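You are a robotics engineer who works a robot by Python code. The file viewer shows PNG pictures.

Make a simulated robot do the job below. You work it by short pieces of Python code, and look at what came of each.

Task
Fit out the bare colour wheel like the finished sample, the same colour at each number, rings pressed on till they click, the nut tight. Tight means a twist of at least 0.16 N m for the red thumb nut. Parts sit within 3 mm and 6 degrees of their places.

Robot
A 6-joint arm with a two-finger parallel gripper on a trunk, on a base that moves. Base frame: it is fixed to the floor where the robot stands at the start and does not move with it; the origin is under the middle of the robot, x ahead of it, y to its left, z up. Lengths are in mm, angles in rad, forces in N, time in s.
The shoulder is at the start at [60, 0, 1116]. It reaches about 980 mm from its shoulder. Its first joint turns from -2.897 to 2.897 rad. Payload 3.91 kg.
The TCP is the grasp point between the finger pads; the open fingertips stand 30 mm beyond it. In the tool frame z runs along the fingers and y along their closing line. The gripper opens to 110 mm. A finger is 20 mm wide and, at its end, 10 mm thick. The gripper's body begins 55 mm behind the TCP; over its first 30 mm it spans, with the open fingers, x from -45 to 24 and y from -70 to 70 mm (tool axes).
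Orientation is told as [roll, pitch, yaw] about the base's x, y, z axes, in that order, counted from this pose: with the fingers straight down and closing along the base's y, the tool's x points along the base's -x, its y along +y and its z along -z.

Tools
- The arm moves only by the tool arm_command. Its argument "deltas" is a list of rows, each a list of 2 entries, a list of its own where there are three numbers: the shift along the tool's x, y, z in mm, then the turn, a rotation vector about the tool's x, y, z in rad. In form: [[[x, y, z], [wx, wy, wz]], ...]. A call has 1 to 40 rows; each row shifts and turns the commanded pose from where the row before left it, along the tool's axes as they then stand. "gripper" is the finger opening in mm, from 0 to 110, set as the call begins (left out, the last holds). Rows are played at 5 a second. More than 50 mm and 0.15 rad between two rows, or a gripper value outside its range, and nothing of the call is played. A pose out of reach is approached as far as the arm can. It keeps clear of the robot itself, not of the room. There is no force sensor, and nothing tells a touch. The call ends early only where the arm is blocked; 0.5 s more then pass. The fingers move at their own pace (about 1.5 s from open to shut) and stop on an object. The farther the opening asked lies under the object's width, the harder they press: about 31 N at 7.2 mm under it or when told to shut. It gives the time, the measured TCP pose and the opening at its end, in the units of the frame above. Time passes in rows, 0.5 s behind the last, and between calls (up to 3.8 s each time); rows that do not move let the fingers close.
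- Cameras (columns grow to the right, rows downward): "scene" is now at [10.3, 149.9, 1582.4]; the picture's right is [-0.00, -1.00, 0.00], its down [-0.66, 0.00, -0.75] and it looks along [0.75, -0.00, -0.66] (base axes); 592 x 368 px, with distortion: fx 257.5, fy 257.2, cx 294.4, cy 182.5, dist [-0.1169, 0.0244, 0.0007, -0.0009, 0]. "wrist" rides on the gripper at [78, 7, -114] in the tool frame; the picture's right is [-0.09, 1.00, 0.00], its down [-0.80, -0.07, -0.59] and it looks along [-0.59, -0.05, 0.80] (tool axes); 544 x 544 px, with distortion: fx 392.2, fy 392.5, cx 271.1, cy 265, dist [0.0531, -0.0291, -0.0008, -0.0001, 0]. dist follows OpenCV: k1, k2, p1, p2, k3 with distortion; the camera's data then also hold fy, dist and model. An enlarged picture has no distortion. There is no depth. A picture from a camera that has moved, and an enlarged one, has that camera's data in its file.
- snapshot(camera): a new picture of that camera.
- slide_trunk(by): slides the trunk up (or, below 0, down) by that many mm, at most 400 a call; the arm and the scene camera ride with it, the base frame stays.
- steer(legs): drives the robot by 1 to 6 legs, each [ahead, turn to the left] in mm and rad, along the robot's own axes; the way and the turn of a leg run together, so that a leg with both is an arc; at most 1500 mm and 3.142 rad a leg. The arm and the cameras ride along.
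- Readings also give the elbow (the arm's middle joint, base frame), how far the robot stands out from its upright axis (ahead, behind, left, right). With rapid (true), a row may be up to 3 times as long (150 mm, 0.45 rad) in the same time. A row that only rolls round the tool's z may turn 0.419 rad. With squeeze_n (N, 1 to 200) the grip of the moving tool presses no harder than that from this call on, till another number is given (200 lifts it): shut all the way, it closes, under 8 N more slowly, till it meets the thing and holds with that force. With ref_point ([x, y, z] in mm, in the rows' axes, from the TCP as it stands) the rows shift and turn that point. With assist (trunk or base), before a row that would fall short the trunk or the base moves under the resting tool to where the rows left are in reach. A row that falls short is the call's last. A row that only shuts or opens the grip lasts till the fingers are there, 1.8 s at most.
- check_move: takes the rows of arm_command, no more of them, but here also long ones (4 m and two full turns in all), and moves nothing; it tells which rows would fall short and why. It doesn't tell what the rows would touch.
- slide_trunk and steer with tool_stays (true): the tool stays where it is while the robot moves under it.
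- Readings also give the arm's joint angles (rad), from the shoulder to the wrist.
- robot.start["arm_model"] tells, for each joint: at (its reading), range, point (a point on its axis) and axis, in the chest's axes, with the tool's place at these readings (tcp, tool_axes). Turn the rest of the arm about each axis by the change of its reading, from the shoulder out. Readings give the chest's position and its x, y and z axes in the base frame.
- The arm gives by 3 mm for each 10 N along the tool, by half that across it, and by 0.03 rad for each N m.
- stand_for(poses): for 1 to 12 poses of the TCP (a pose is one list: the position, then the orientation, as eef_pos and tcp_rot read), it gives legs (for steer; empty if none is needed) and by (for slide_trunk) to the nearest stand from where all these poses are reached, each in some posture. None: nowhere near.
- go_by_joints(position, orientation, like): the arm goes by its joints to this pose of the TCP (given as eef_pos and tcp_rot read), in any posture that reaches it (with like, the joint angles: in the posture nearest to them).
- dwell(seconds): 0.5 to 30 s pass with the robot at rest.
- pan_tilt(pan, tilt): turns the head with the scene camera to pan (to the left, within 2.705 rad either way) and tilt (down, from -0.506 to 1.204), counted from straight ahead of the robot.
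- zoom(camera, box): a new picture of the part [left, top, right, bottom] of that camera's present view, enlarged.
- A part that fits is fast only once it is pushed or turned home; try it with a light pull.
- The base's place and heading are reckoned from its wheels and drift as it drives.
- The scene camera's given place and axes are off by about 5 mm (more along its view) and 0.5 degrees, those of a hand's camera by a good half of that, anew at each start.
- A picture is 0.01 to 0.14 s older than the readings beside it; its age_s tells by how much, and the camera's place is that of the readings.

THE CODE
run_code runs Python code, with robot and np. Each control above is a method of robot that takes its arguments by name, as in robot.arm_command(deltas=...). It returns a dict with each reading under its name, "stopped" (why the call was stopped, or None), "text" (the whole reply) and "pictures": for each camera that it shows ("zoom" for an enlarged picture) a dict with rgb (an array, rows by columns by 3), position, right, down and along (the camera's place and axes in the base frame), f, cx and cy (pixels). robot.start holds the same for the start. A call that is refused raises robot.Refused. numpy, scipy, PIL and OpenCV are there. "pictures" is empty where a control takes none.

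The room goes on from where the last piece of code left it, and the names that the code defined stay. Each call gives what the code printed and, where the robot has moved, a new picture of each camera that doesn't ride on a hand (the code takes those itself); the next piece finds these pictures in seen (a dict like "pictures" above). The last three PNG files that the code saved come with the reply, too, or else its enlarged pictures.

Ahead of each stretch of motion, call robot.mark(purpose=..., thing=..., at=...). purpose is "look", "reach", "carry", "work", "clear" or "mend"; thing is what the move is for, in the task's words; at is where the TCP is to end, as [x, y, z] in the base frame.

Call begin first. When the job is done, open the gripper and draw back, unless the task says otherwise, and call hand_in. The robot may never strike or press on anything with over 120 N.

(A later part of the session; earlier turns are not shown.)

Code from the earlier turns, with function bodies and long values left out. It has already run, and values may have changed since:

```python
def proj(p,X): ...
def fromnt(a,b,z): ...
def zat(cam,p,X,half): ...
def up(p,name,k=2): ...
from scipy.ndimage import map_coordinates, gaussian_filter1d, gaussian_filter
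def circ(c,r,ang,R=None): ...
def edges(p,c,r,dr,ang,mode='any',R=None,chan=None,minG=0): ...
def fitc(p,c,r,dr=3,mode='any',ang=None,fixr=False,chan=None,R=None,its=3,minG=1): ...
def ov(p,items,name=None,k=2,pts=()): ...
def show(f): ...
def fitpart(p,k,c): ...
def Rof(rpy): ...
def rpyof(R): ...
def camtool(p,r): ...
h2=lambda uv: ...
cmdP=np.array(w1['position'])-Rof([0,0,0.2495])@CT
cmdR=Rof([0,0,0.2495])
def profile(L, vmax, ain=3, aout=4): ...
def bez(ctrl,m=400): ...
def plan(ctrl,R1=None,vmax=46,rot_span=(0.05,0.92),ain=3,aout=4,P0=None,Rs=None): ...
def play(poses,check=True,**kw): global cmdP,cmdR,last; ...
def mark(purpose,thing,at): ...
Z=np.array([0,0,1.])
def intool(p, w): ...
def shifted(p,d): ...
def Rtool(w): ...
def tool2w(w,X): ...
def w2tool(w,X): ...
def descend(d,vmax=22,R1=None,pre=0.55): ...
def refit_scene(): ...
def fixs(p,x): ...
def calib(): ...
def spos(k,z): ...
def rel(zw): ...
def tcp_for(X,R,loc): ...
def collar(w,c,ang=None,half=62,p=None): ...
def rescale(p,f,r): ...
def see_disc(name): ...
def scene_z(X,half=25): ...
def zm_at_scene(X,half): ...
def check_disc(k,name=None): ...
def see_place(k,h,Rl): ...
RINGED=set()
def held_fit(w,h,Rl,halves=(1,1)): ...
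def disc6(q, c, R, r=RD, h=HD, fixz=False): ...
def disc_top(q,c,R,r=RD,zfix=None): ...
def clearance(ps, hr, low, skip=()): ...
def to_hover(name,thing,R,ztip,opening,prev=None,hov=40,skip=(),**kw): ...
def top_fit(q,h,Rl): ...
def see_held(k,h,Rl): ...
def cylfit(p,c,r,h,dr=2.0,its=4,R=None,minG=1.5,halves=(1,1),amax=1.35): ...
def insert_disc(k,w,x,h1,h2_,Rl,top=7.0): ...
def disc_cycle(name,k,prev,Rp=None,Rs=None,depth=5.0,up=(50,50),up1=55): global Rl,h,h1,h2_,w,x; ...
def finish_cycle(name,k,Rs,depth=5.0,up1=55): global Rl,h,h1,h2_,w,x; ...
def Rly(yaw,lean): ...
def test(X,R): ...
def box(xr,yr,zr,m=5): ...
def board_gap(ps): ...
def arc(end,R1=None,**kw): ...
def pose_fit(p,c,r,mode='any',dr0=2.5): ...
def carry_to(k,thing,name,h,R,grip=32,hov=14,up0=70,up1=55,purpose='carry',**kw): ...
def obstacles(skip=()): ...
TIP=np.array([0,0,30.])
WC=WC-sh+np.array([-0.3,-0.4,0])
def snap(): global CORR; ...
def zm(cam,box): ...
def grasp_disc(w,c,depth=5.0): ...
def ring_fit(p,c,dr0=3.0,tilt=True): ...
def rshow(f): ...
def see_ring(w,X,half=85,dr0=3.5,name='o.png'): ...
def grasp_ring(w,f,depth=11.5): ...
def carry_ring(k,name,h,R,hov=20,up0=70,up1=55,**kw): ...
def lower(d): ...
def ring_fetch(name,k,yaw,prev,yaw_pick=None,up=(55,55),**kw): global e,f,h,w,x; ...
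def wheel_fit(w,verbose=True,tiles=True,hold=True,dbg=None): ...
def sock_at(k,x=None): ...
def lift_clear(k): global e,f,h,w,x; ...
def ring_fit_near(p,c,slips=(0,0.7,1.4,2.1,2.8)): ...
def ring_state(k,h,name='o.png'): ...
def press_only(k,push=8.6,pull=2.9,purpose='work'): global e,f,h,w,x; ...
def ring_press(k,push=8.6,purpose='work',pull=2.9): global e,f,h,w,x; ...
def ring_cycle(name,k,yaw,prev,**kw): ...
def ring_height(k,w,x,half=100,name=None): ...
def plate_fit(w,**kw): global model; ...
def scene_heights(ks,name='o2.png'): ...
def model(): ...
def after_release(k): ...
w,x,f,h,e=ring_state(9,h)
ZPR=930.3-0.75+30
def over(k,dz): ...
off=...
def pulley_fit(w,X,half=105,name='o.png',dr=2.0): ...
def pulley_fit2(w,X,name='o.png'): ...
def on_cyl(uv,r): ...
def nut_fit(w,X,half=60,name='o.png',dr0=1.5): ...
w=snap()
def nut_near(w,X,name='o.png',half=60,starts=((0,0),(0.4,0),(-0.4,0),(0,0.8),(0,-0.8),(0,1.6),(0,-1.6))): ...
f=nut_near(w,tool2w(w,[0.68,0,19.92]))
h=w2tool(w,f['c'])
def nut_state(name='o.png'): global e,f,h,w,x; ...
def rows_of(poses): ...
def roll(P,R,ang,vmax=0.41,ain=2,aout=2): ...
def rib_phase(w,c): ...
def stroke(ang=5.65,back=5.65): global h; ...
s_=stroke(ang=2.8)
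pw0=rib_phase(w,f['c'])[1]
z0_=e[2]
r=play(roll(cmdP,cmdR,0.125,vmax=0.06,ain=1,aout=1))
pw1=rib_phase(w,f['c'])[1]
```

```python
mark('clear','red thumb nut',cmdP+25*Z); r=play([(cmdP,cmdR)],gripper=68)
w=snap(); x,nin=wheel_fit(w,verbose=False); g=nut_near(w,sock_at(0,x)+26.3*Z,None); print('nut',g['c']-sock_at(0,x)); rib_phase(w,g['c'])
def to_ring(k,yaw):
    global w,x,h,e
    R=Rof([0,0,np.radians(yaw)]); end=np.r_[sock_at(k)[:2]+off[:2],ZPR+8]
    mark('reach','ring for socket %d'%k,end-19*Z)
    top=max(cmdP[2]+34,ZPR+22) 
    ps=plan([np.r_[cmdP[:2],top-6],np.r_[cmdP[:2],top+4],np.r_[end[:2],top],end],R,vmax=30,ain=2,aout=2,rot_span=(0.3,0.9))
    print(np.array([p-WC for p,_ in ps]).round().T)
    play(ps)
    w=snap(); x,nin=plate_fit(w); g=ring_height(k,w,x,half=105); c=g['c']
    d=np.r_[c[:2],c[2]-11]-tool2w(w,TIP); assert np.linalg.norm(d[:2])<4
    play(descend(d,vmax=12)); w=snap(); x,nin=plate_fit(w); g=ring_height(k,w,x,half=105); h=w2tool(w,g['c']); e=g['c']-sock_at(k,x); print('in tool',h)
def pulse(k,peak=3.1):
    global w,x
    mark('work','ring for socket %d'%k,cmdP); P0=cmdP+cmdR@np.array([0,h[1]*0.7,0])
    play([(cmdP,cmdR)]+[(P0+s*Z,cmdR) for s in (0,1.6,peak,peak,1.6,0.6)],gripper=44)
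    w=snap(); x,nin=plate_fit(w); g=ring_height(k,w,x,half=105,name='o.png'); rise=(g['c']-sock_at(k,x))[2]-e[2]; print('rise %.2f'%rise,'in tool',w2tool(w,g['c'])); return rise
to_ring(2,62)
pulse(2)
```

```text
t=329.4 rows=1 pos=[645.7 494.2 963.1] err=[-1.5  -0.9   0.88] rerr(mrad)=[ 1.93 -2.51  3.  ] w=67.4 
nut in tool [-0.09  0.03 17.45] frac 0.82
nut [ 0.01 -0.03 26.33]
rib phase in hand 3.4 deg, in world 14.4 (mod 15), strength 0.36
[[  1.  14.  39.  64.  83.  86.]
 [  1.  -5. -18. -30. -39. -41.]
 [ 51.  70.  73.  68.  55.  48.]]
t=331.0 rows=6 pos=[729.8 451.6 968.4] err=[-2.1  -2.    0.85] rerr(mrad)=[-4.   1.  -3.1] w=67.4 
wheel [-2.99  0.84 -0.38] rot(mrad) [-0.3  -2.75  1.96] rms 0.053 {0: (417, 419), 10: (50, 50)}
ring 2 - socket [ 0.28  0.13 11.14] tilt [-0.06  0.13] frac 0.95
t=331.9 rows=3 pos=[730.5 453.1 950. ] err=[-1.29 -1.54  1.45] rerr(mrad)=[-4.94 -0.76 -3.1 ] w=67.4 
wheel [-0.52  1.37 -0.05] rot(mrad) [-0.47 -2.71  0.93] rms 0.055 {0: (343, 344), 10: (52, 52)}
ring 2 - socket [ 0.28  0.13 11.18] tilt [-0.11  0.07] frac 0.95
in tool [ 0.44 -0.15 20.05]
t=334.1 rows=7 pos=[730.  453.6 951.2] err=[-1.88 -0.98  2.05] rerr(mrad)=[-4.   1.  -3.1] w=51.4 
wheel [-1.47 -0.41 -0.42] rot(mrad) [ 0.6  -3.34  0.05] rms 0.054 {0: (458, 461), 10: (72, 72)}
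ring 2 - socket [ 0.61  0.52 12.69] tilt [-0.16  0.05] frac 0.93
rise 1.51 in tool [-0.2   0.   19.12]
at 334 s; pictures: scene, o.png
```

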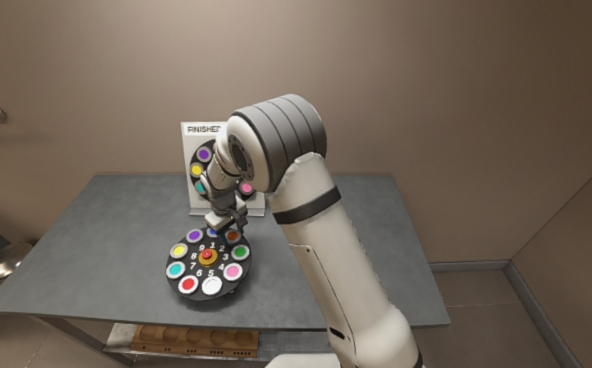

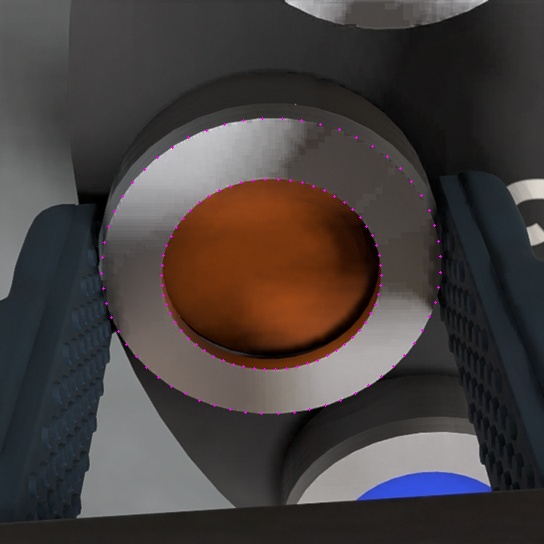

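```python
RINGED.discard(2)
w,x,f,h,e=ring_state(2,np.array([-0.2,0,19.12]))
ok=press_only(2,push=8.6,pull=2.75,purpose='mend')
```

```text
wheel [-1.43 -0.49 -0.29] rot(mrad) [ 1.97 -4.41  1.83] rms 0.067 {0: (456, 460), 1: (42, 42), 3: (139, 139), 10: (72, 72)}
ring c=[729.77 452.83 932.17] tilt=[-0.15  0.08] rms=0.033 frac=0.94 in tool [-0.2  -0.01 19.11] ring - socket [ 0.53  0.47 12.67]
t=335.4 rows=3 pos=[731.  453.5 948.3] err=[-0.58 -0.79  8.24] rerr(mrad)=[ 2.59 -3.65 -4.11] w=51.3 
wheel [-0.8   1.07  0.82] rot(mrad) [ 0.66 -4.23  0.01] rms 0.070 {0: (433, 437), 1: (28, 28), 3: (140, 140), 10: (74, 74)}
ring c=[729.96 453.9  931.92] tilt=[-0.1  -0.12] rms=0.031 frac=0.92 in tool [ 0.04 -0.01 17.75] ring - socket [ 0.14  0.1  11.17]
t=336.2 rows=3 pos=[731.  453.6 948.3] err=[-0.58 -0.69 -1.35] rerr(mrad)=[ 1.24 -4.06 -1.11] w=51.3 
wheel [-0.74  0.99  0.88] rot(mrad) [ 0.78 -4.53  0.1 ] rms 0.071 {0: (432, 437), 1: (28, 28), 3: (140, 140), 10: (75, 75)}
ring c=[730.03 453.84 932.01] tilt=[-0.16 -0.08] rms=0.034 frac=0.96 in tool [ 0.05 -0.01 17.74] ring - socket [ 0.15  0.11 11.19]
pull 2.4 mm
HOLDS
at 336 s; pictures: scene, o.png
```

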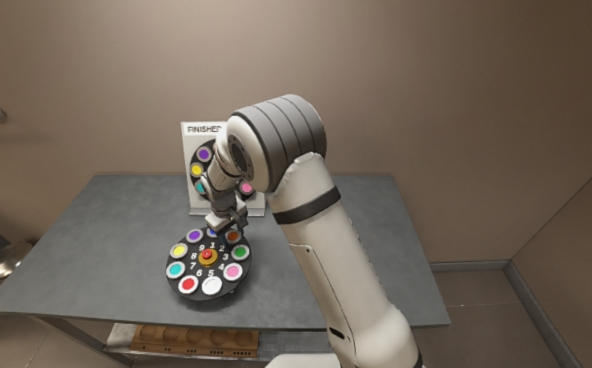

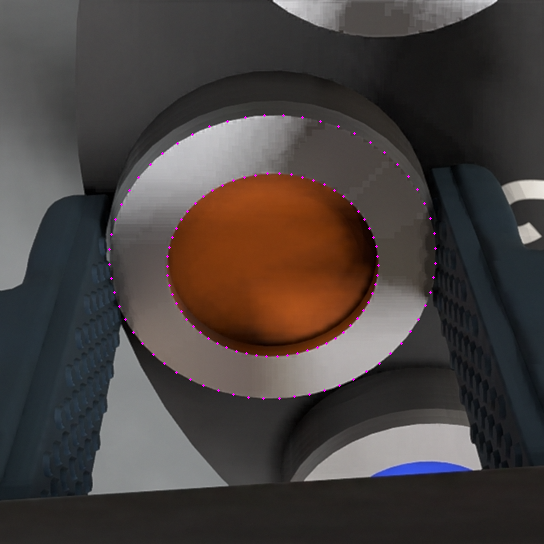

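```python
RINGED.discard(2); z0c=930.3-0.75+h[2]; e0=e.copy()
mark('work','ring for socket 2',cmdP)
P1=np.r_[cmdP[:2],z0c+2.85]
play([(P1,cmdR),(P1,cmdR),(P1,cmdR)]); w,x,f,h,e=ring_state(2,h); print('rise',e[2]-e0[2])
```

```text
t=337.1 rows=3 pos=[730.9 451.7 951.5] err=[-0.68 -2.59  1.36] rerr(mrad)=[ 0.36 -3.59 -1.11] w=51.3 
wheel [-0.28  0.57 -0.29] rot(mrad) [ 2.27 -3.93  1.11] rms 0.067 {0: (453, 458), 1: (43, 43), 3: (136, 136), 10: (74, 74)}
ring c=[731.01 454.01 933.95] tilt=[-0.09  0.07] rms=0.032 frac=0.94 in tool [ 0.07 -0.03 17.71] ring - socket [ 0.61  0.57 14.41]
rise 3.2229192952975154
at 337 s; pictures: scene, o.png
```

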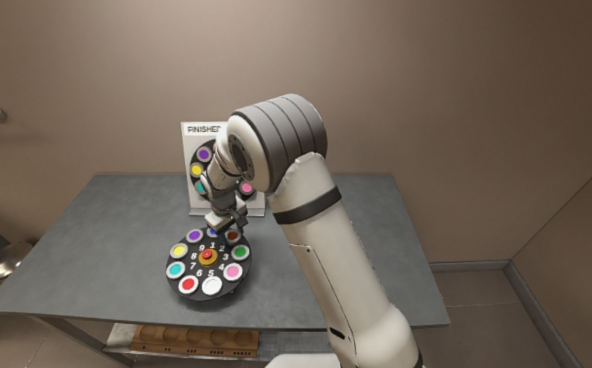

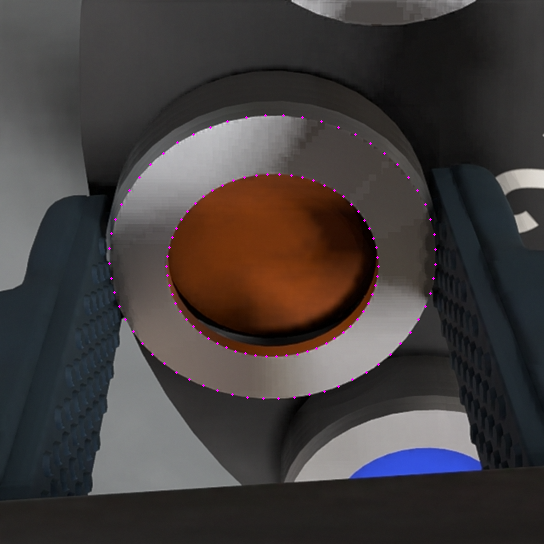

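```python
lift_clear(2)
ok=ring_press(2,push=8.6,pull=1.6,purpose='mend')
if ok: print(after_release(2))
```

```text
t=337.9 rows=3 pos=[729.  453.1 964.3] err=[-2.27 -0.9   0.37] rerr(mrad)=[ 0.36 -3.59 -1.11] w=51.3 
wheel [-1.38  0.1   0.79] rot(mrad) [ 1.17 -4.21  1.15] rms 0.065 {0: (498, 502), 1: (52, 53), 3: (133, 134), 10: (73, 73)}
ring c=[729.39 453.29 948.06] tilt=[-0.12  0.1 ] rms=0.032 frac=0.95 in tool [ 0.06 -0.02 17.71] ring - socket [ 0.13  0.42 27.43]
lower [ -0.13  -0.42 -16.45]
t=339.0 rows=4 pos=[729.3 453.1 948.2] err=[-1.84 -0.48  0.72] rerr(mrad)=[ 0.36 -3.59 -1.11] w=51.3 
wheel [-1.23 -0.06 -0.86] rot(mrad) [-0.3  -3.5   2.07] rms 0.069 {0: (449, 452), 1: (35, 35), 3: (141, 141), 10: (76, 76)}
ring c=[729.1  452.35 931.64] tilt=[-0.1   0.14] rms=0.032 frac=0.95 in tool [ 0.06 -0.02 17.73] ring - socket [-0.25 -0.24 12.77]
t=339.7 rows=3 pos=[730.3 452.5 947.3] err=[-1.08 -1.28  8.62] rerr(mrad)=[ 3.   -5.   -1.11] w=51.3 
wheel [-0.91  0.81  0.85] rot(mrad) [ 1.67 -1.74  2.17] rms 0.067 {0: (433, 437), 1: (28, 28), 3: (140, 140), 10: (76, 76)}
ring c=[729.9  453.69 931.69] tilt=[0.05 0.  ] rms=0.032 frac=0.95 in tool [ 0.07 -0.02 17.72] ring - socket [ 0.15  0.06 11.19]
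t=340.5 rows=3 pos=[730.4 452.5 947.3] err=[-0.98 -1.28 -1.17] rerr(mrad)=[ 1.24 -4.06 -1.11] w=51.3 
wheel [-0.88  0.76  0.91] rot(mrad) [ 1.93 -3.38  2.54] rms 0.070 {0: (433, 437), 1: (28, 28), 3: (141, 141), 10: (75, 75)}
ring c=[729.98 453.69 931.78] tilt=[-0.07  0.11] rms=0.031 frac=0.94 in tool [ 0.04 -0.02 17.73] ring - socket [ 0.19  0.09 11.18]
pull 1.2 mm
HOLDS
t=341.6 rows=1 pos=[730.6 453.5 950. ] err=[-0.78 -0.28  1.53] rerr(mrad)=[ 1.35  0.41 -2.1 ] w=68.2 
wheel [-0.78  0.52  0.78] rot(mrad) [ 0.2  -2.66 -0.17] rms 0.054 {0: (327, 328), 10: (50, 50)}
ring 2 - socket [ 0.28  0.14 11.17] tilt [-0.08  0.05] frac 0.95
11.173774340461136
at 342 s; pictures: scene, o.png
```

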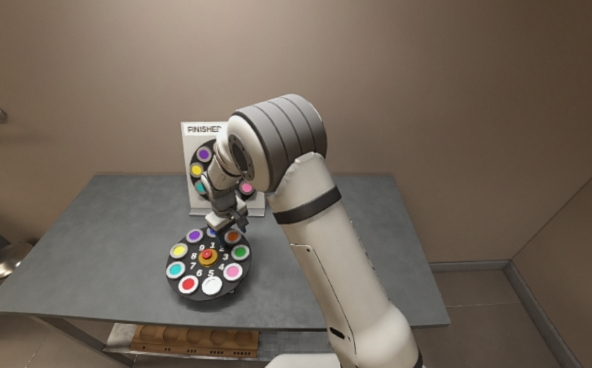

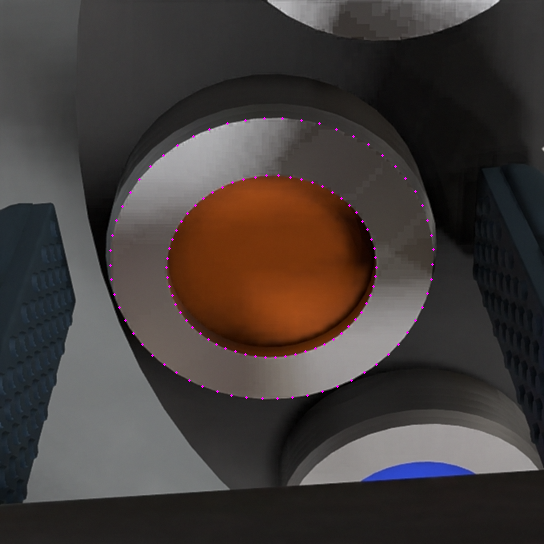

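```python
END=np.array([830,20,1120.])
ps=arc(END,Rof([0,0,0.25]),up0=70,up1=10)
for p,R in ps: print(np.round(p,1))
r=robot.check_move(deltas=rows_of(ps)); print(r['text'])
```

```text
gap to sample 101
[731.4 453.8 955.9]
[731.8 451.9 983.5]
[ 735.4  436.  1021. ]
[ 742.8  403.7 1048.7]
[ 751.4  365.6 1067.1]
[ 760.6  325.4 1080.5]
[ 769.9  284.4 1091. ]
[ 779.3  243.  1099.4]
[ 788.8  201.3 1106.5]
[ 798.3  159.5 1112.4]
[ 807.8  117.5 1117.3]
[ 817.2   76.5 1121.2]
[ 824.7   43.3 1123.2]
[ 829.2   23.7 1122.7]
[ 830.   20. 1120.]
every row is in reach
at 342 s; pictures: scene
```

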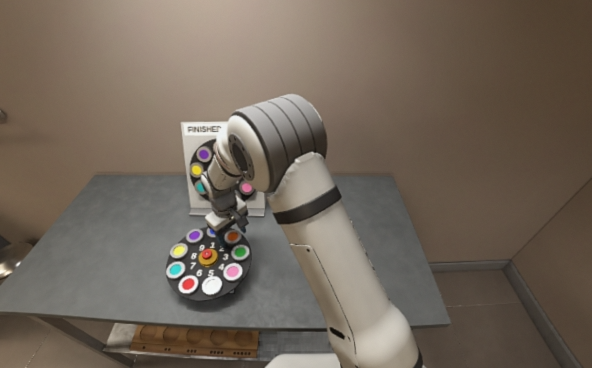

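```python
mark('clear','finished colour wheel',END)
play(ps,gripper=90)
h=scene_heights(sorted(RINGED))
```

```text
t=344.8 rows=15 pos=[ 829.1   17.9 1122.2] err=[-0.9 -2.1  2.2] rerr(mrad)=[ 0.75 -2.9   5.  ] w=90.2 
ring 1 height 11.51 side 0.13  r 25.85 16.72 frac 1.00 1.00
ring 2 height 11.53 side 0.14  r 25.86 16.73 frac 1.00 1.00
ring 3 height 11.54 side -0.07  r 25.88 16.73 frac 1.00 1.00
ring 4 height 11.77 side -0.20  r 25.87 16.75 frac 1.00 1.00
ring 5 height 11.75 side -0.06  r 25.87 16.78 frac 1.00 1.00
ring 6 height 11.54 side -0.11  r 25.88 16.73 frac 1.00 1.00
ring 7 height 11.62 side 0.01  r 25.86 16.73 frac 1.00 1.00
ring 8 height 11.57 side -0.05  r 25.85 16.74 frac 1.00 1.00
ring 9 height 11.46 side -0.03  r 25.86 16.73 frac 1.00 1.00
at 345 s; pictures: scene, o2.png
```

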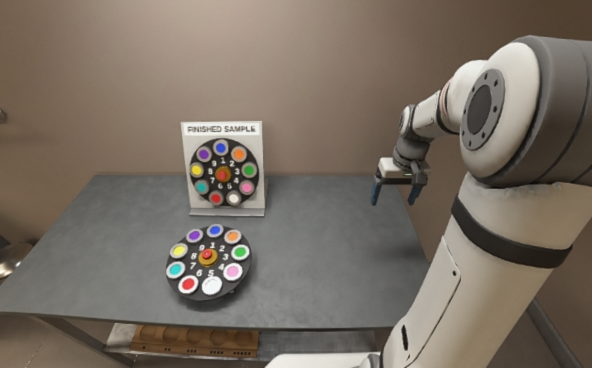

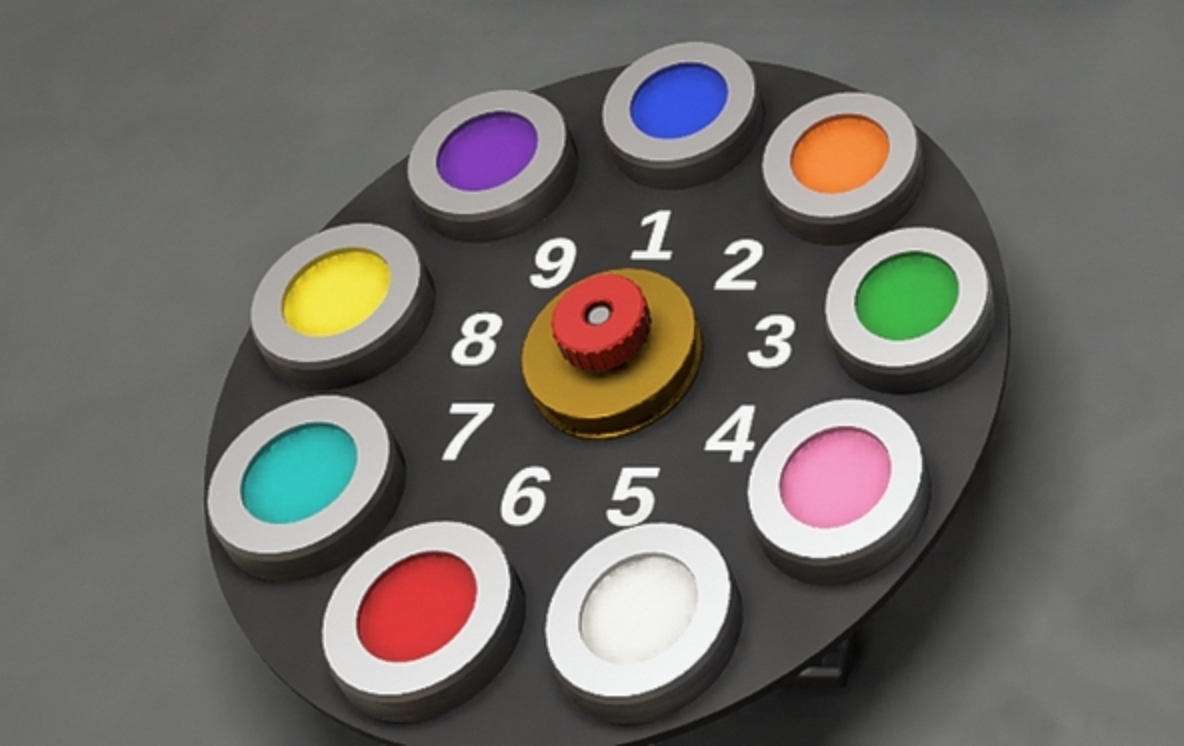

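```python
r=robot.zoom(camera='scene',box=[170,115,280,222])
from PIL import Image
im=Image.fromarray(r['pictures']['zoom']['rgb']); im=im.resize((im.width*2,im.height*2),Image.LANCZOS); im.save('sample_final.png'); print(im.size)
```

```text
(1184, 746)
at 345 s; pictures: sample_final.png
```

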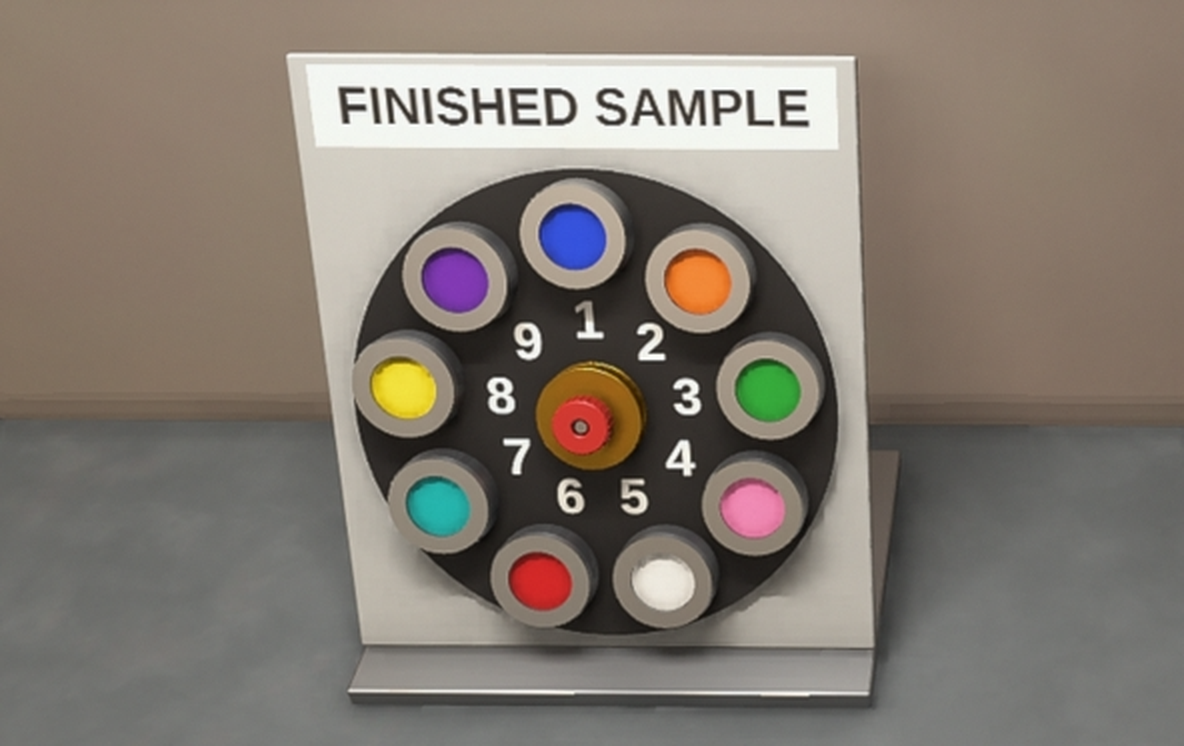

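Request:
hand_in()

```text
Handed in.
```

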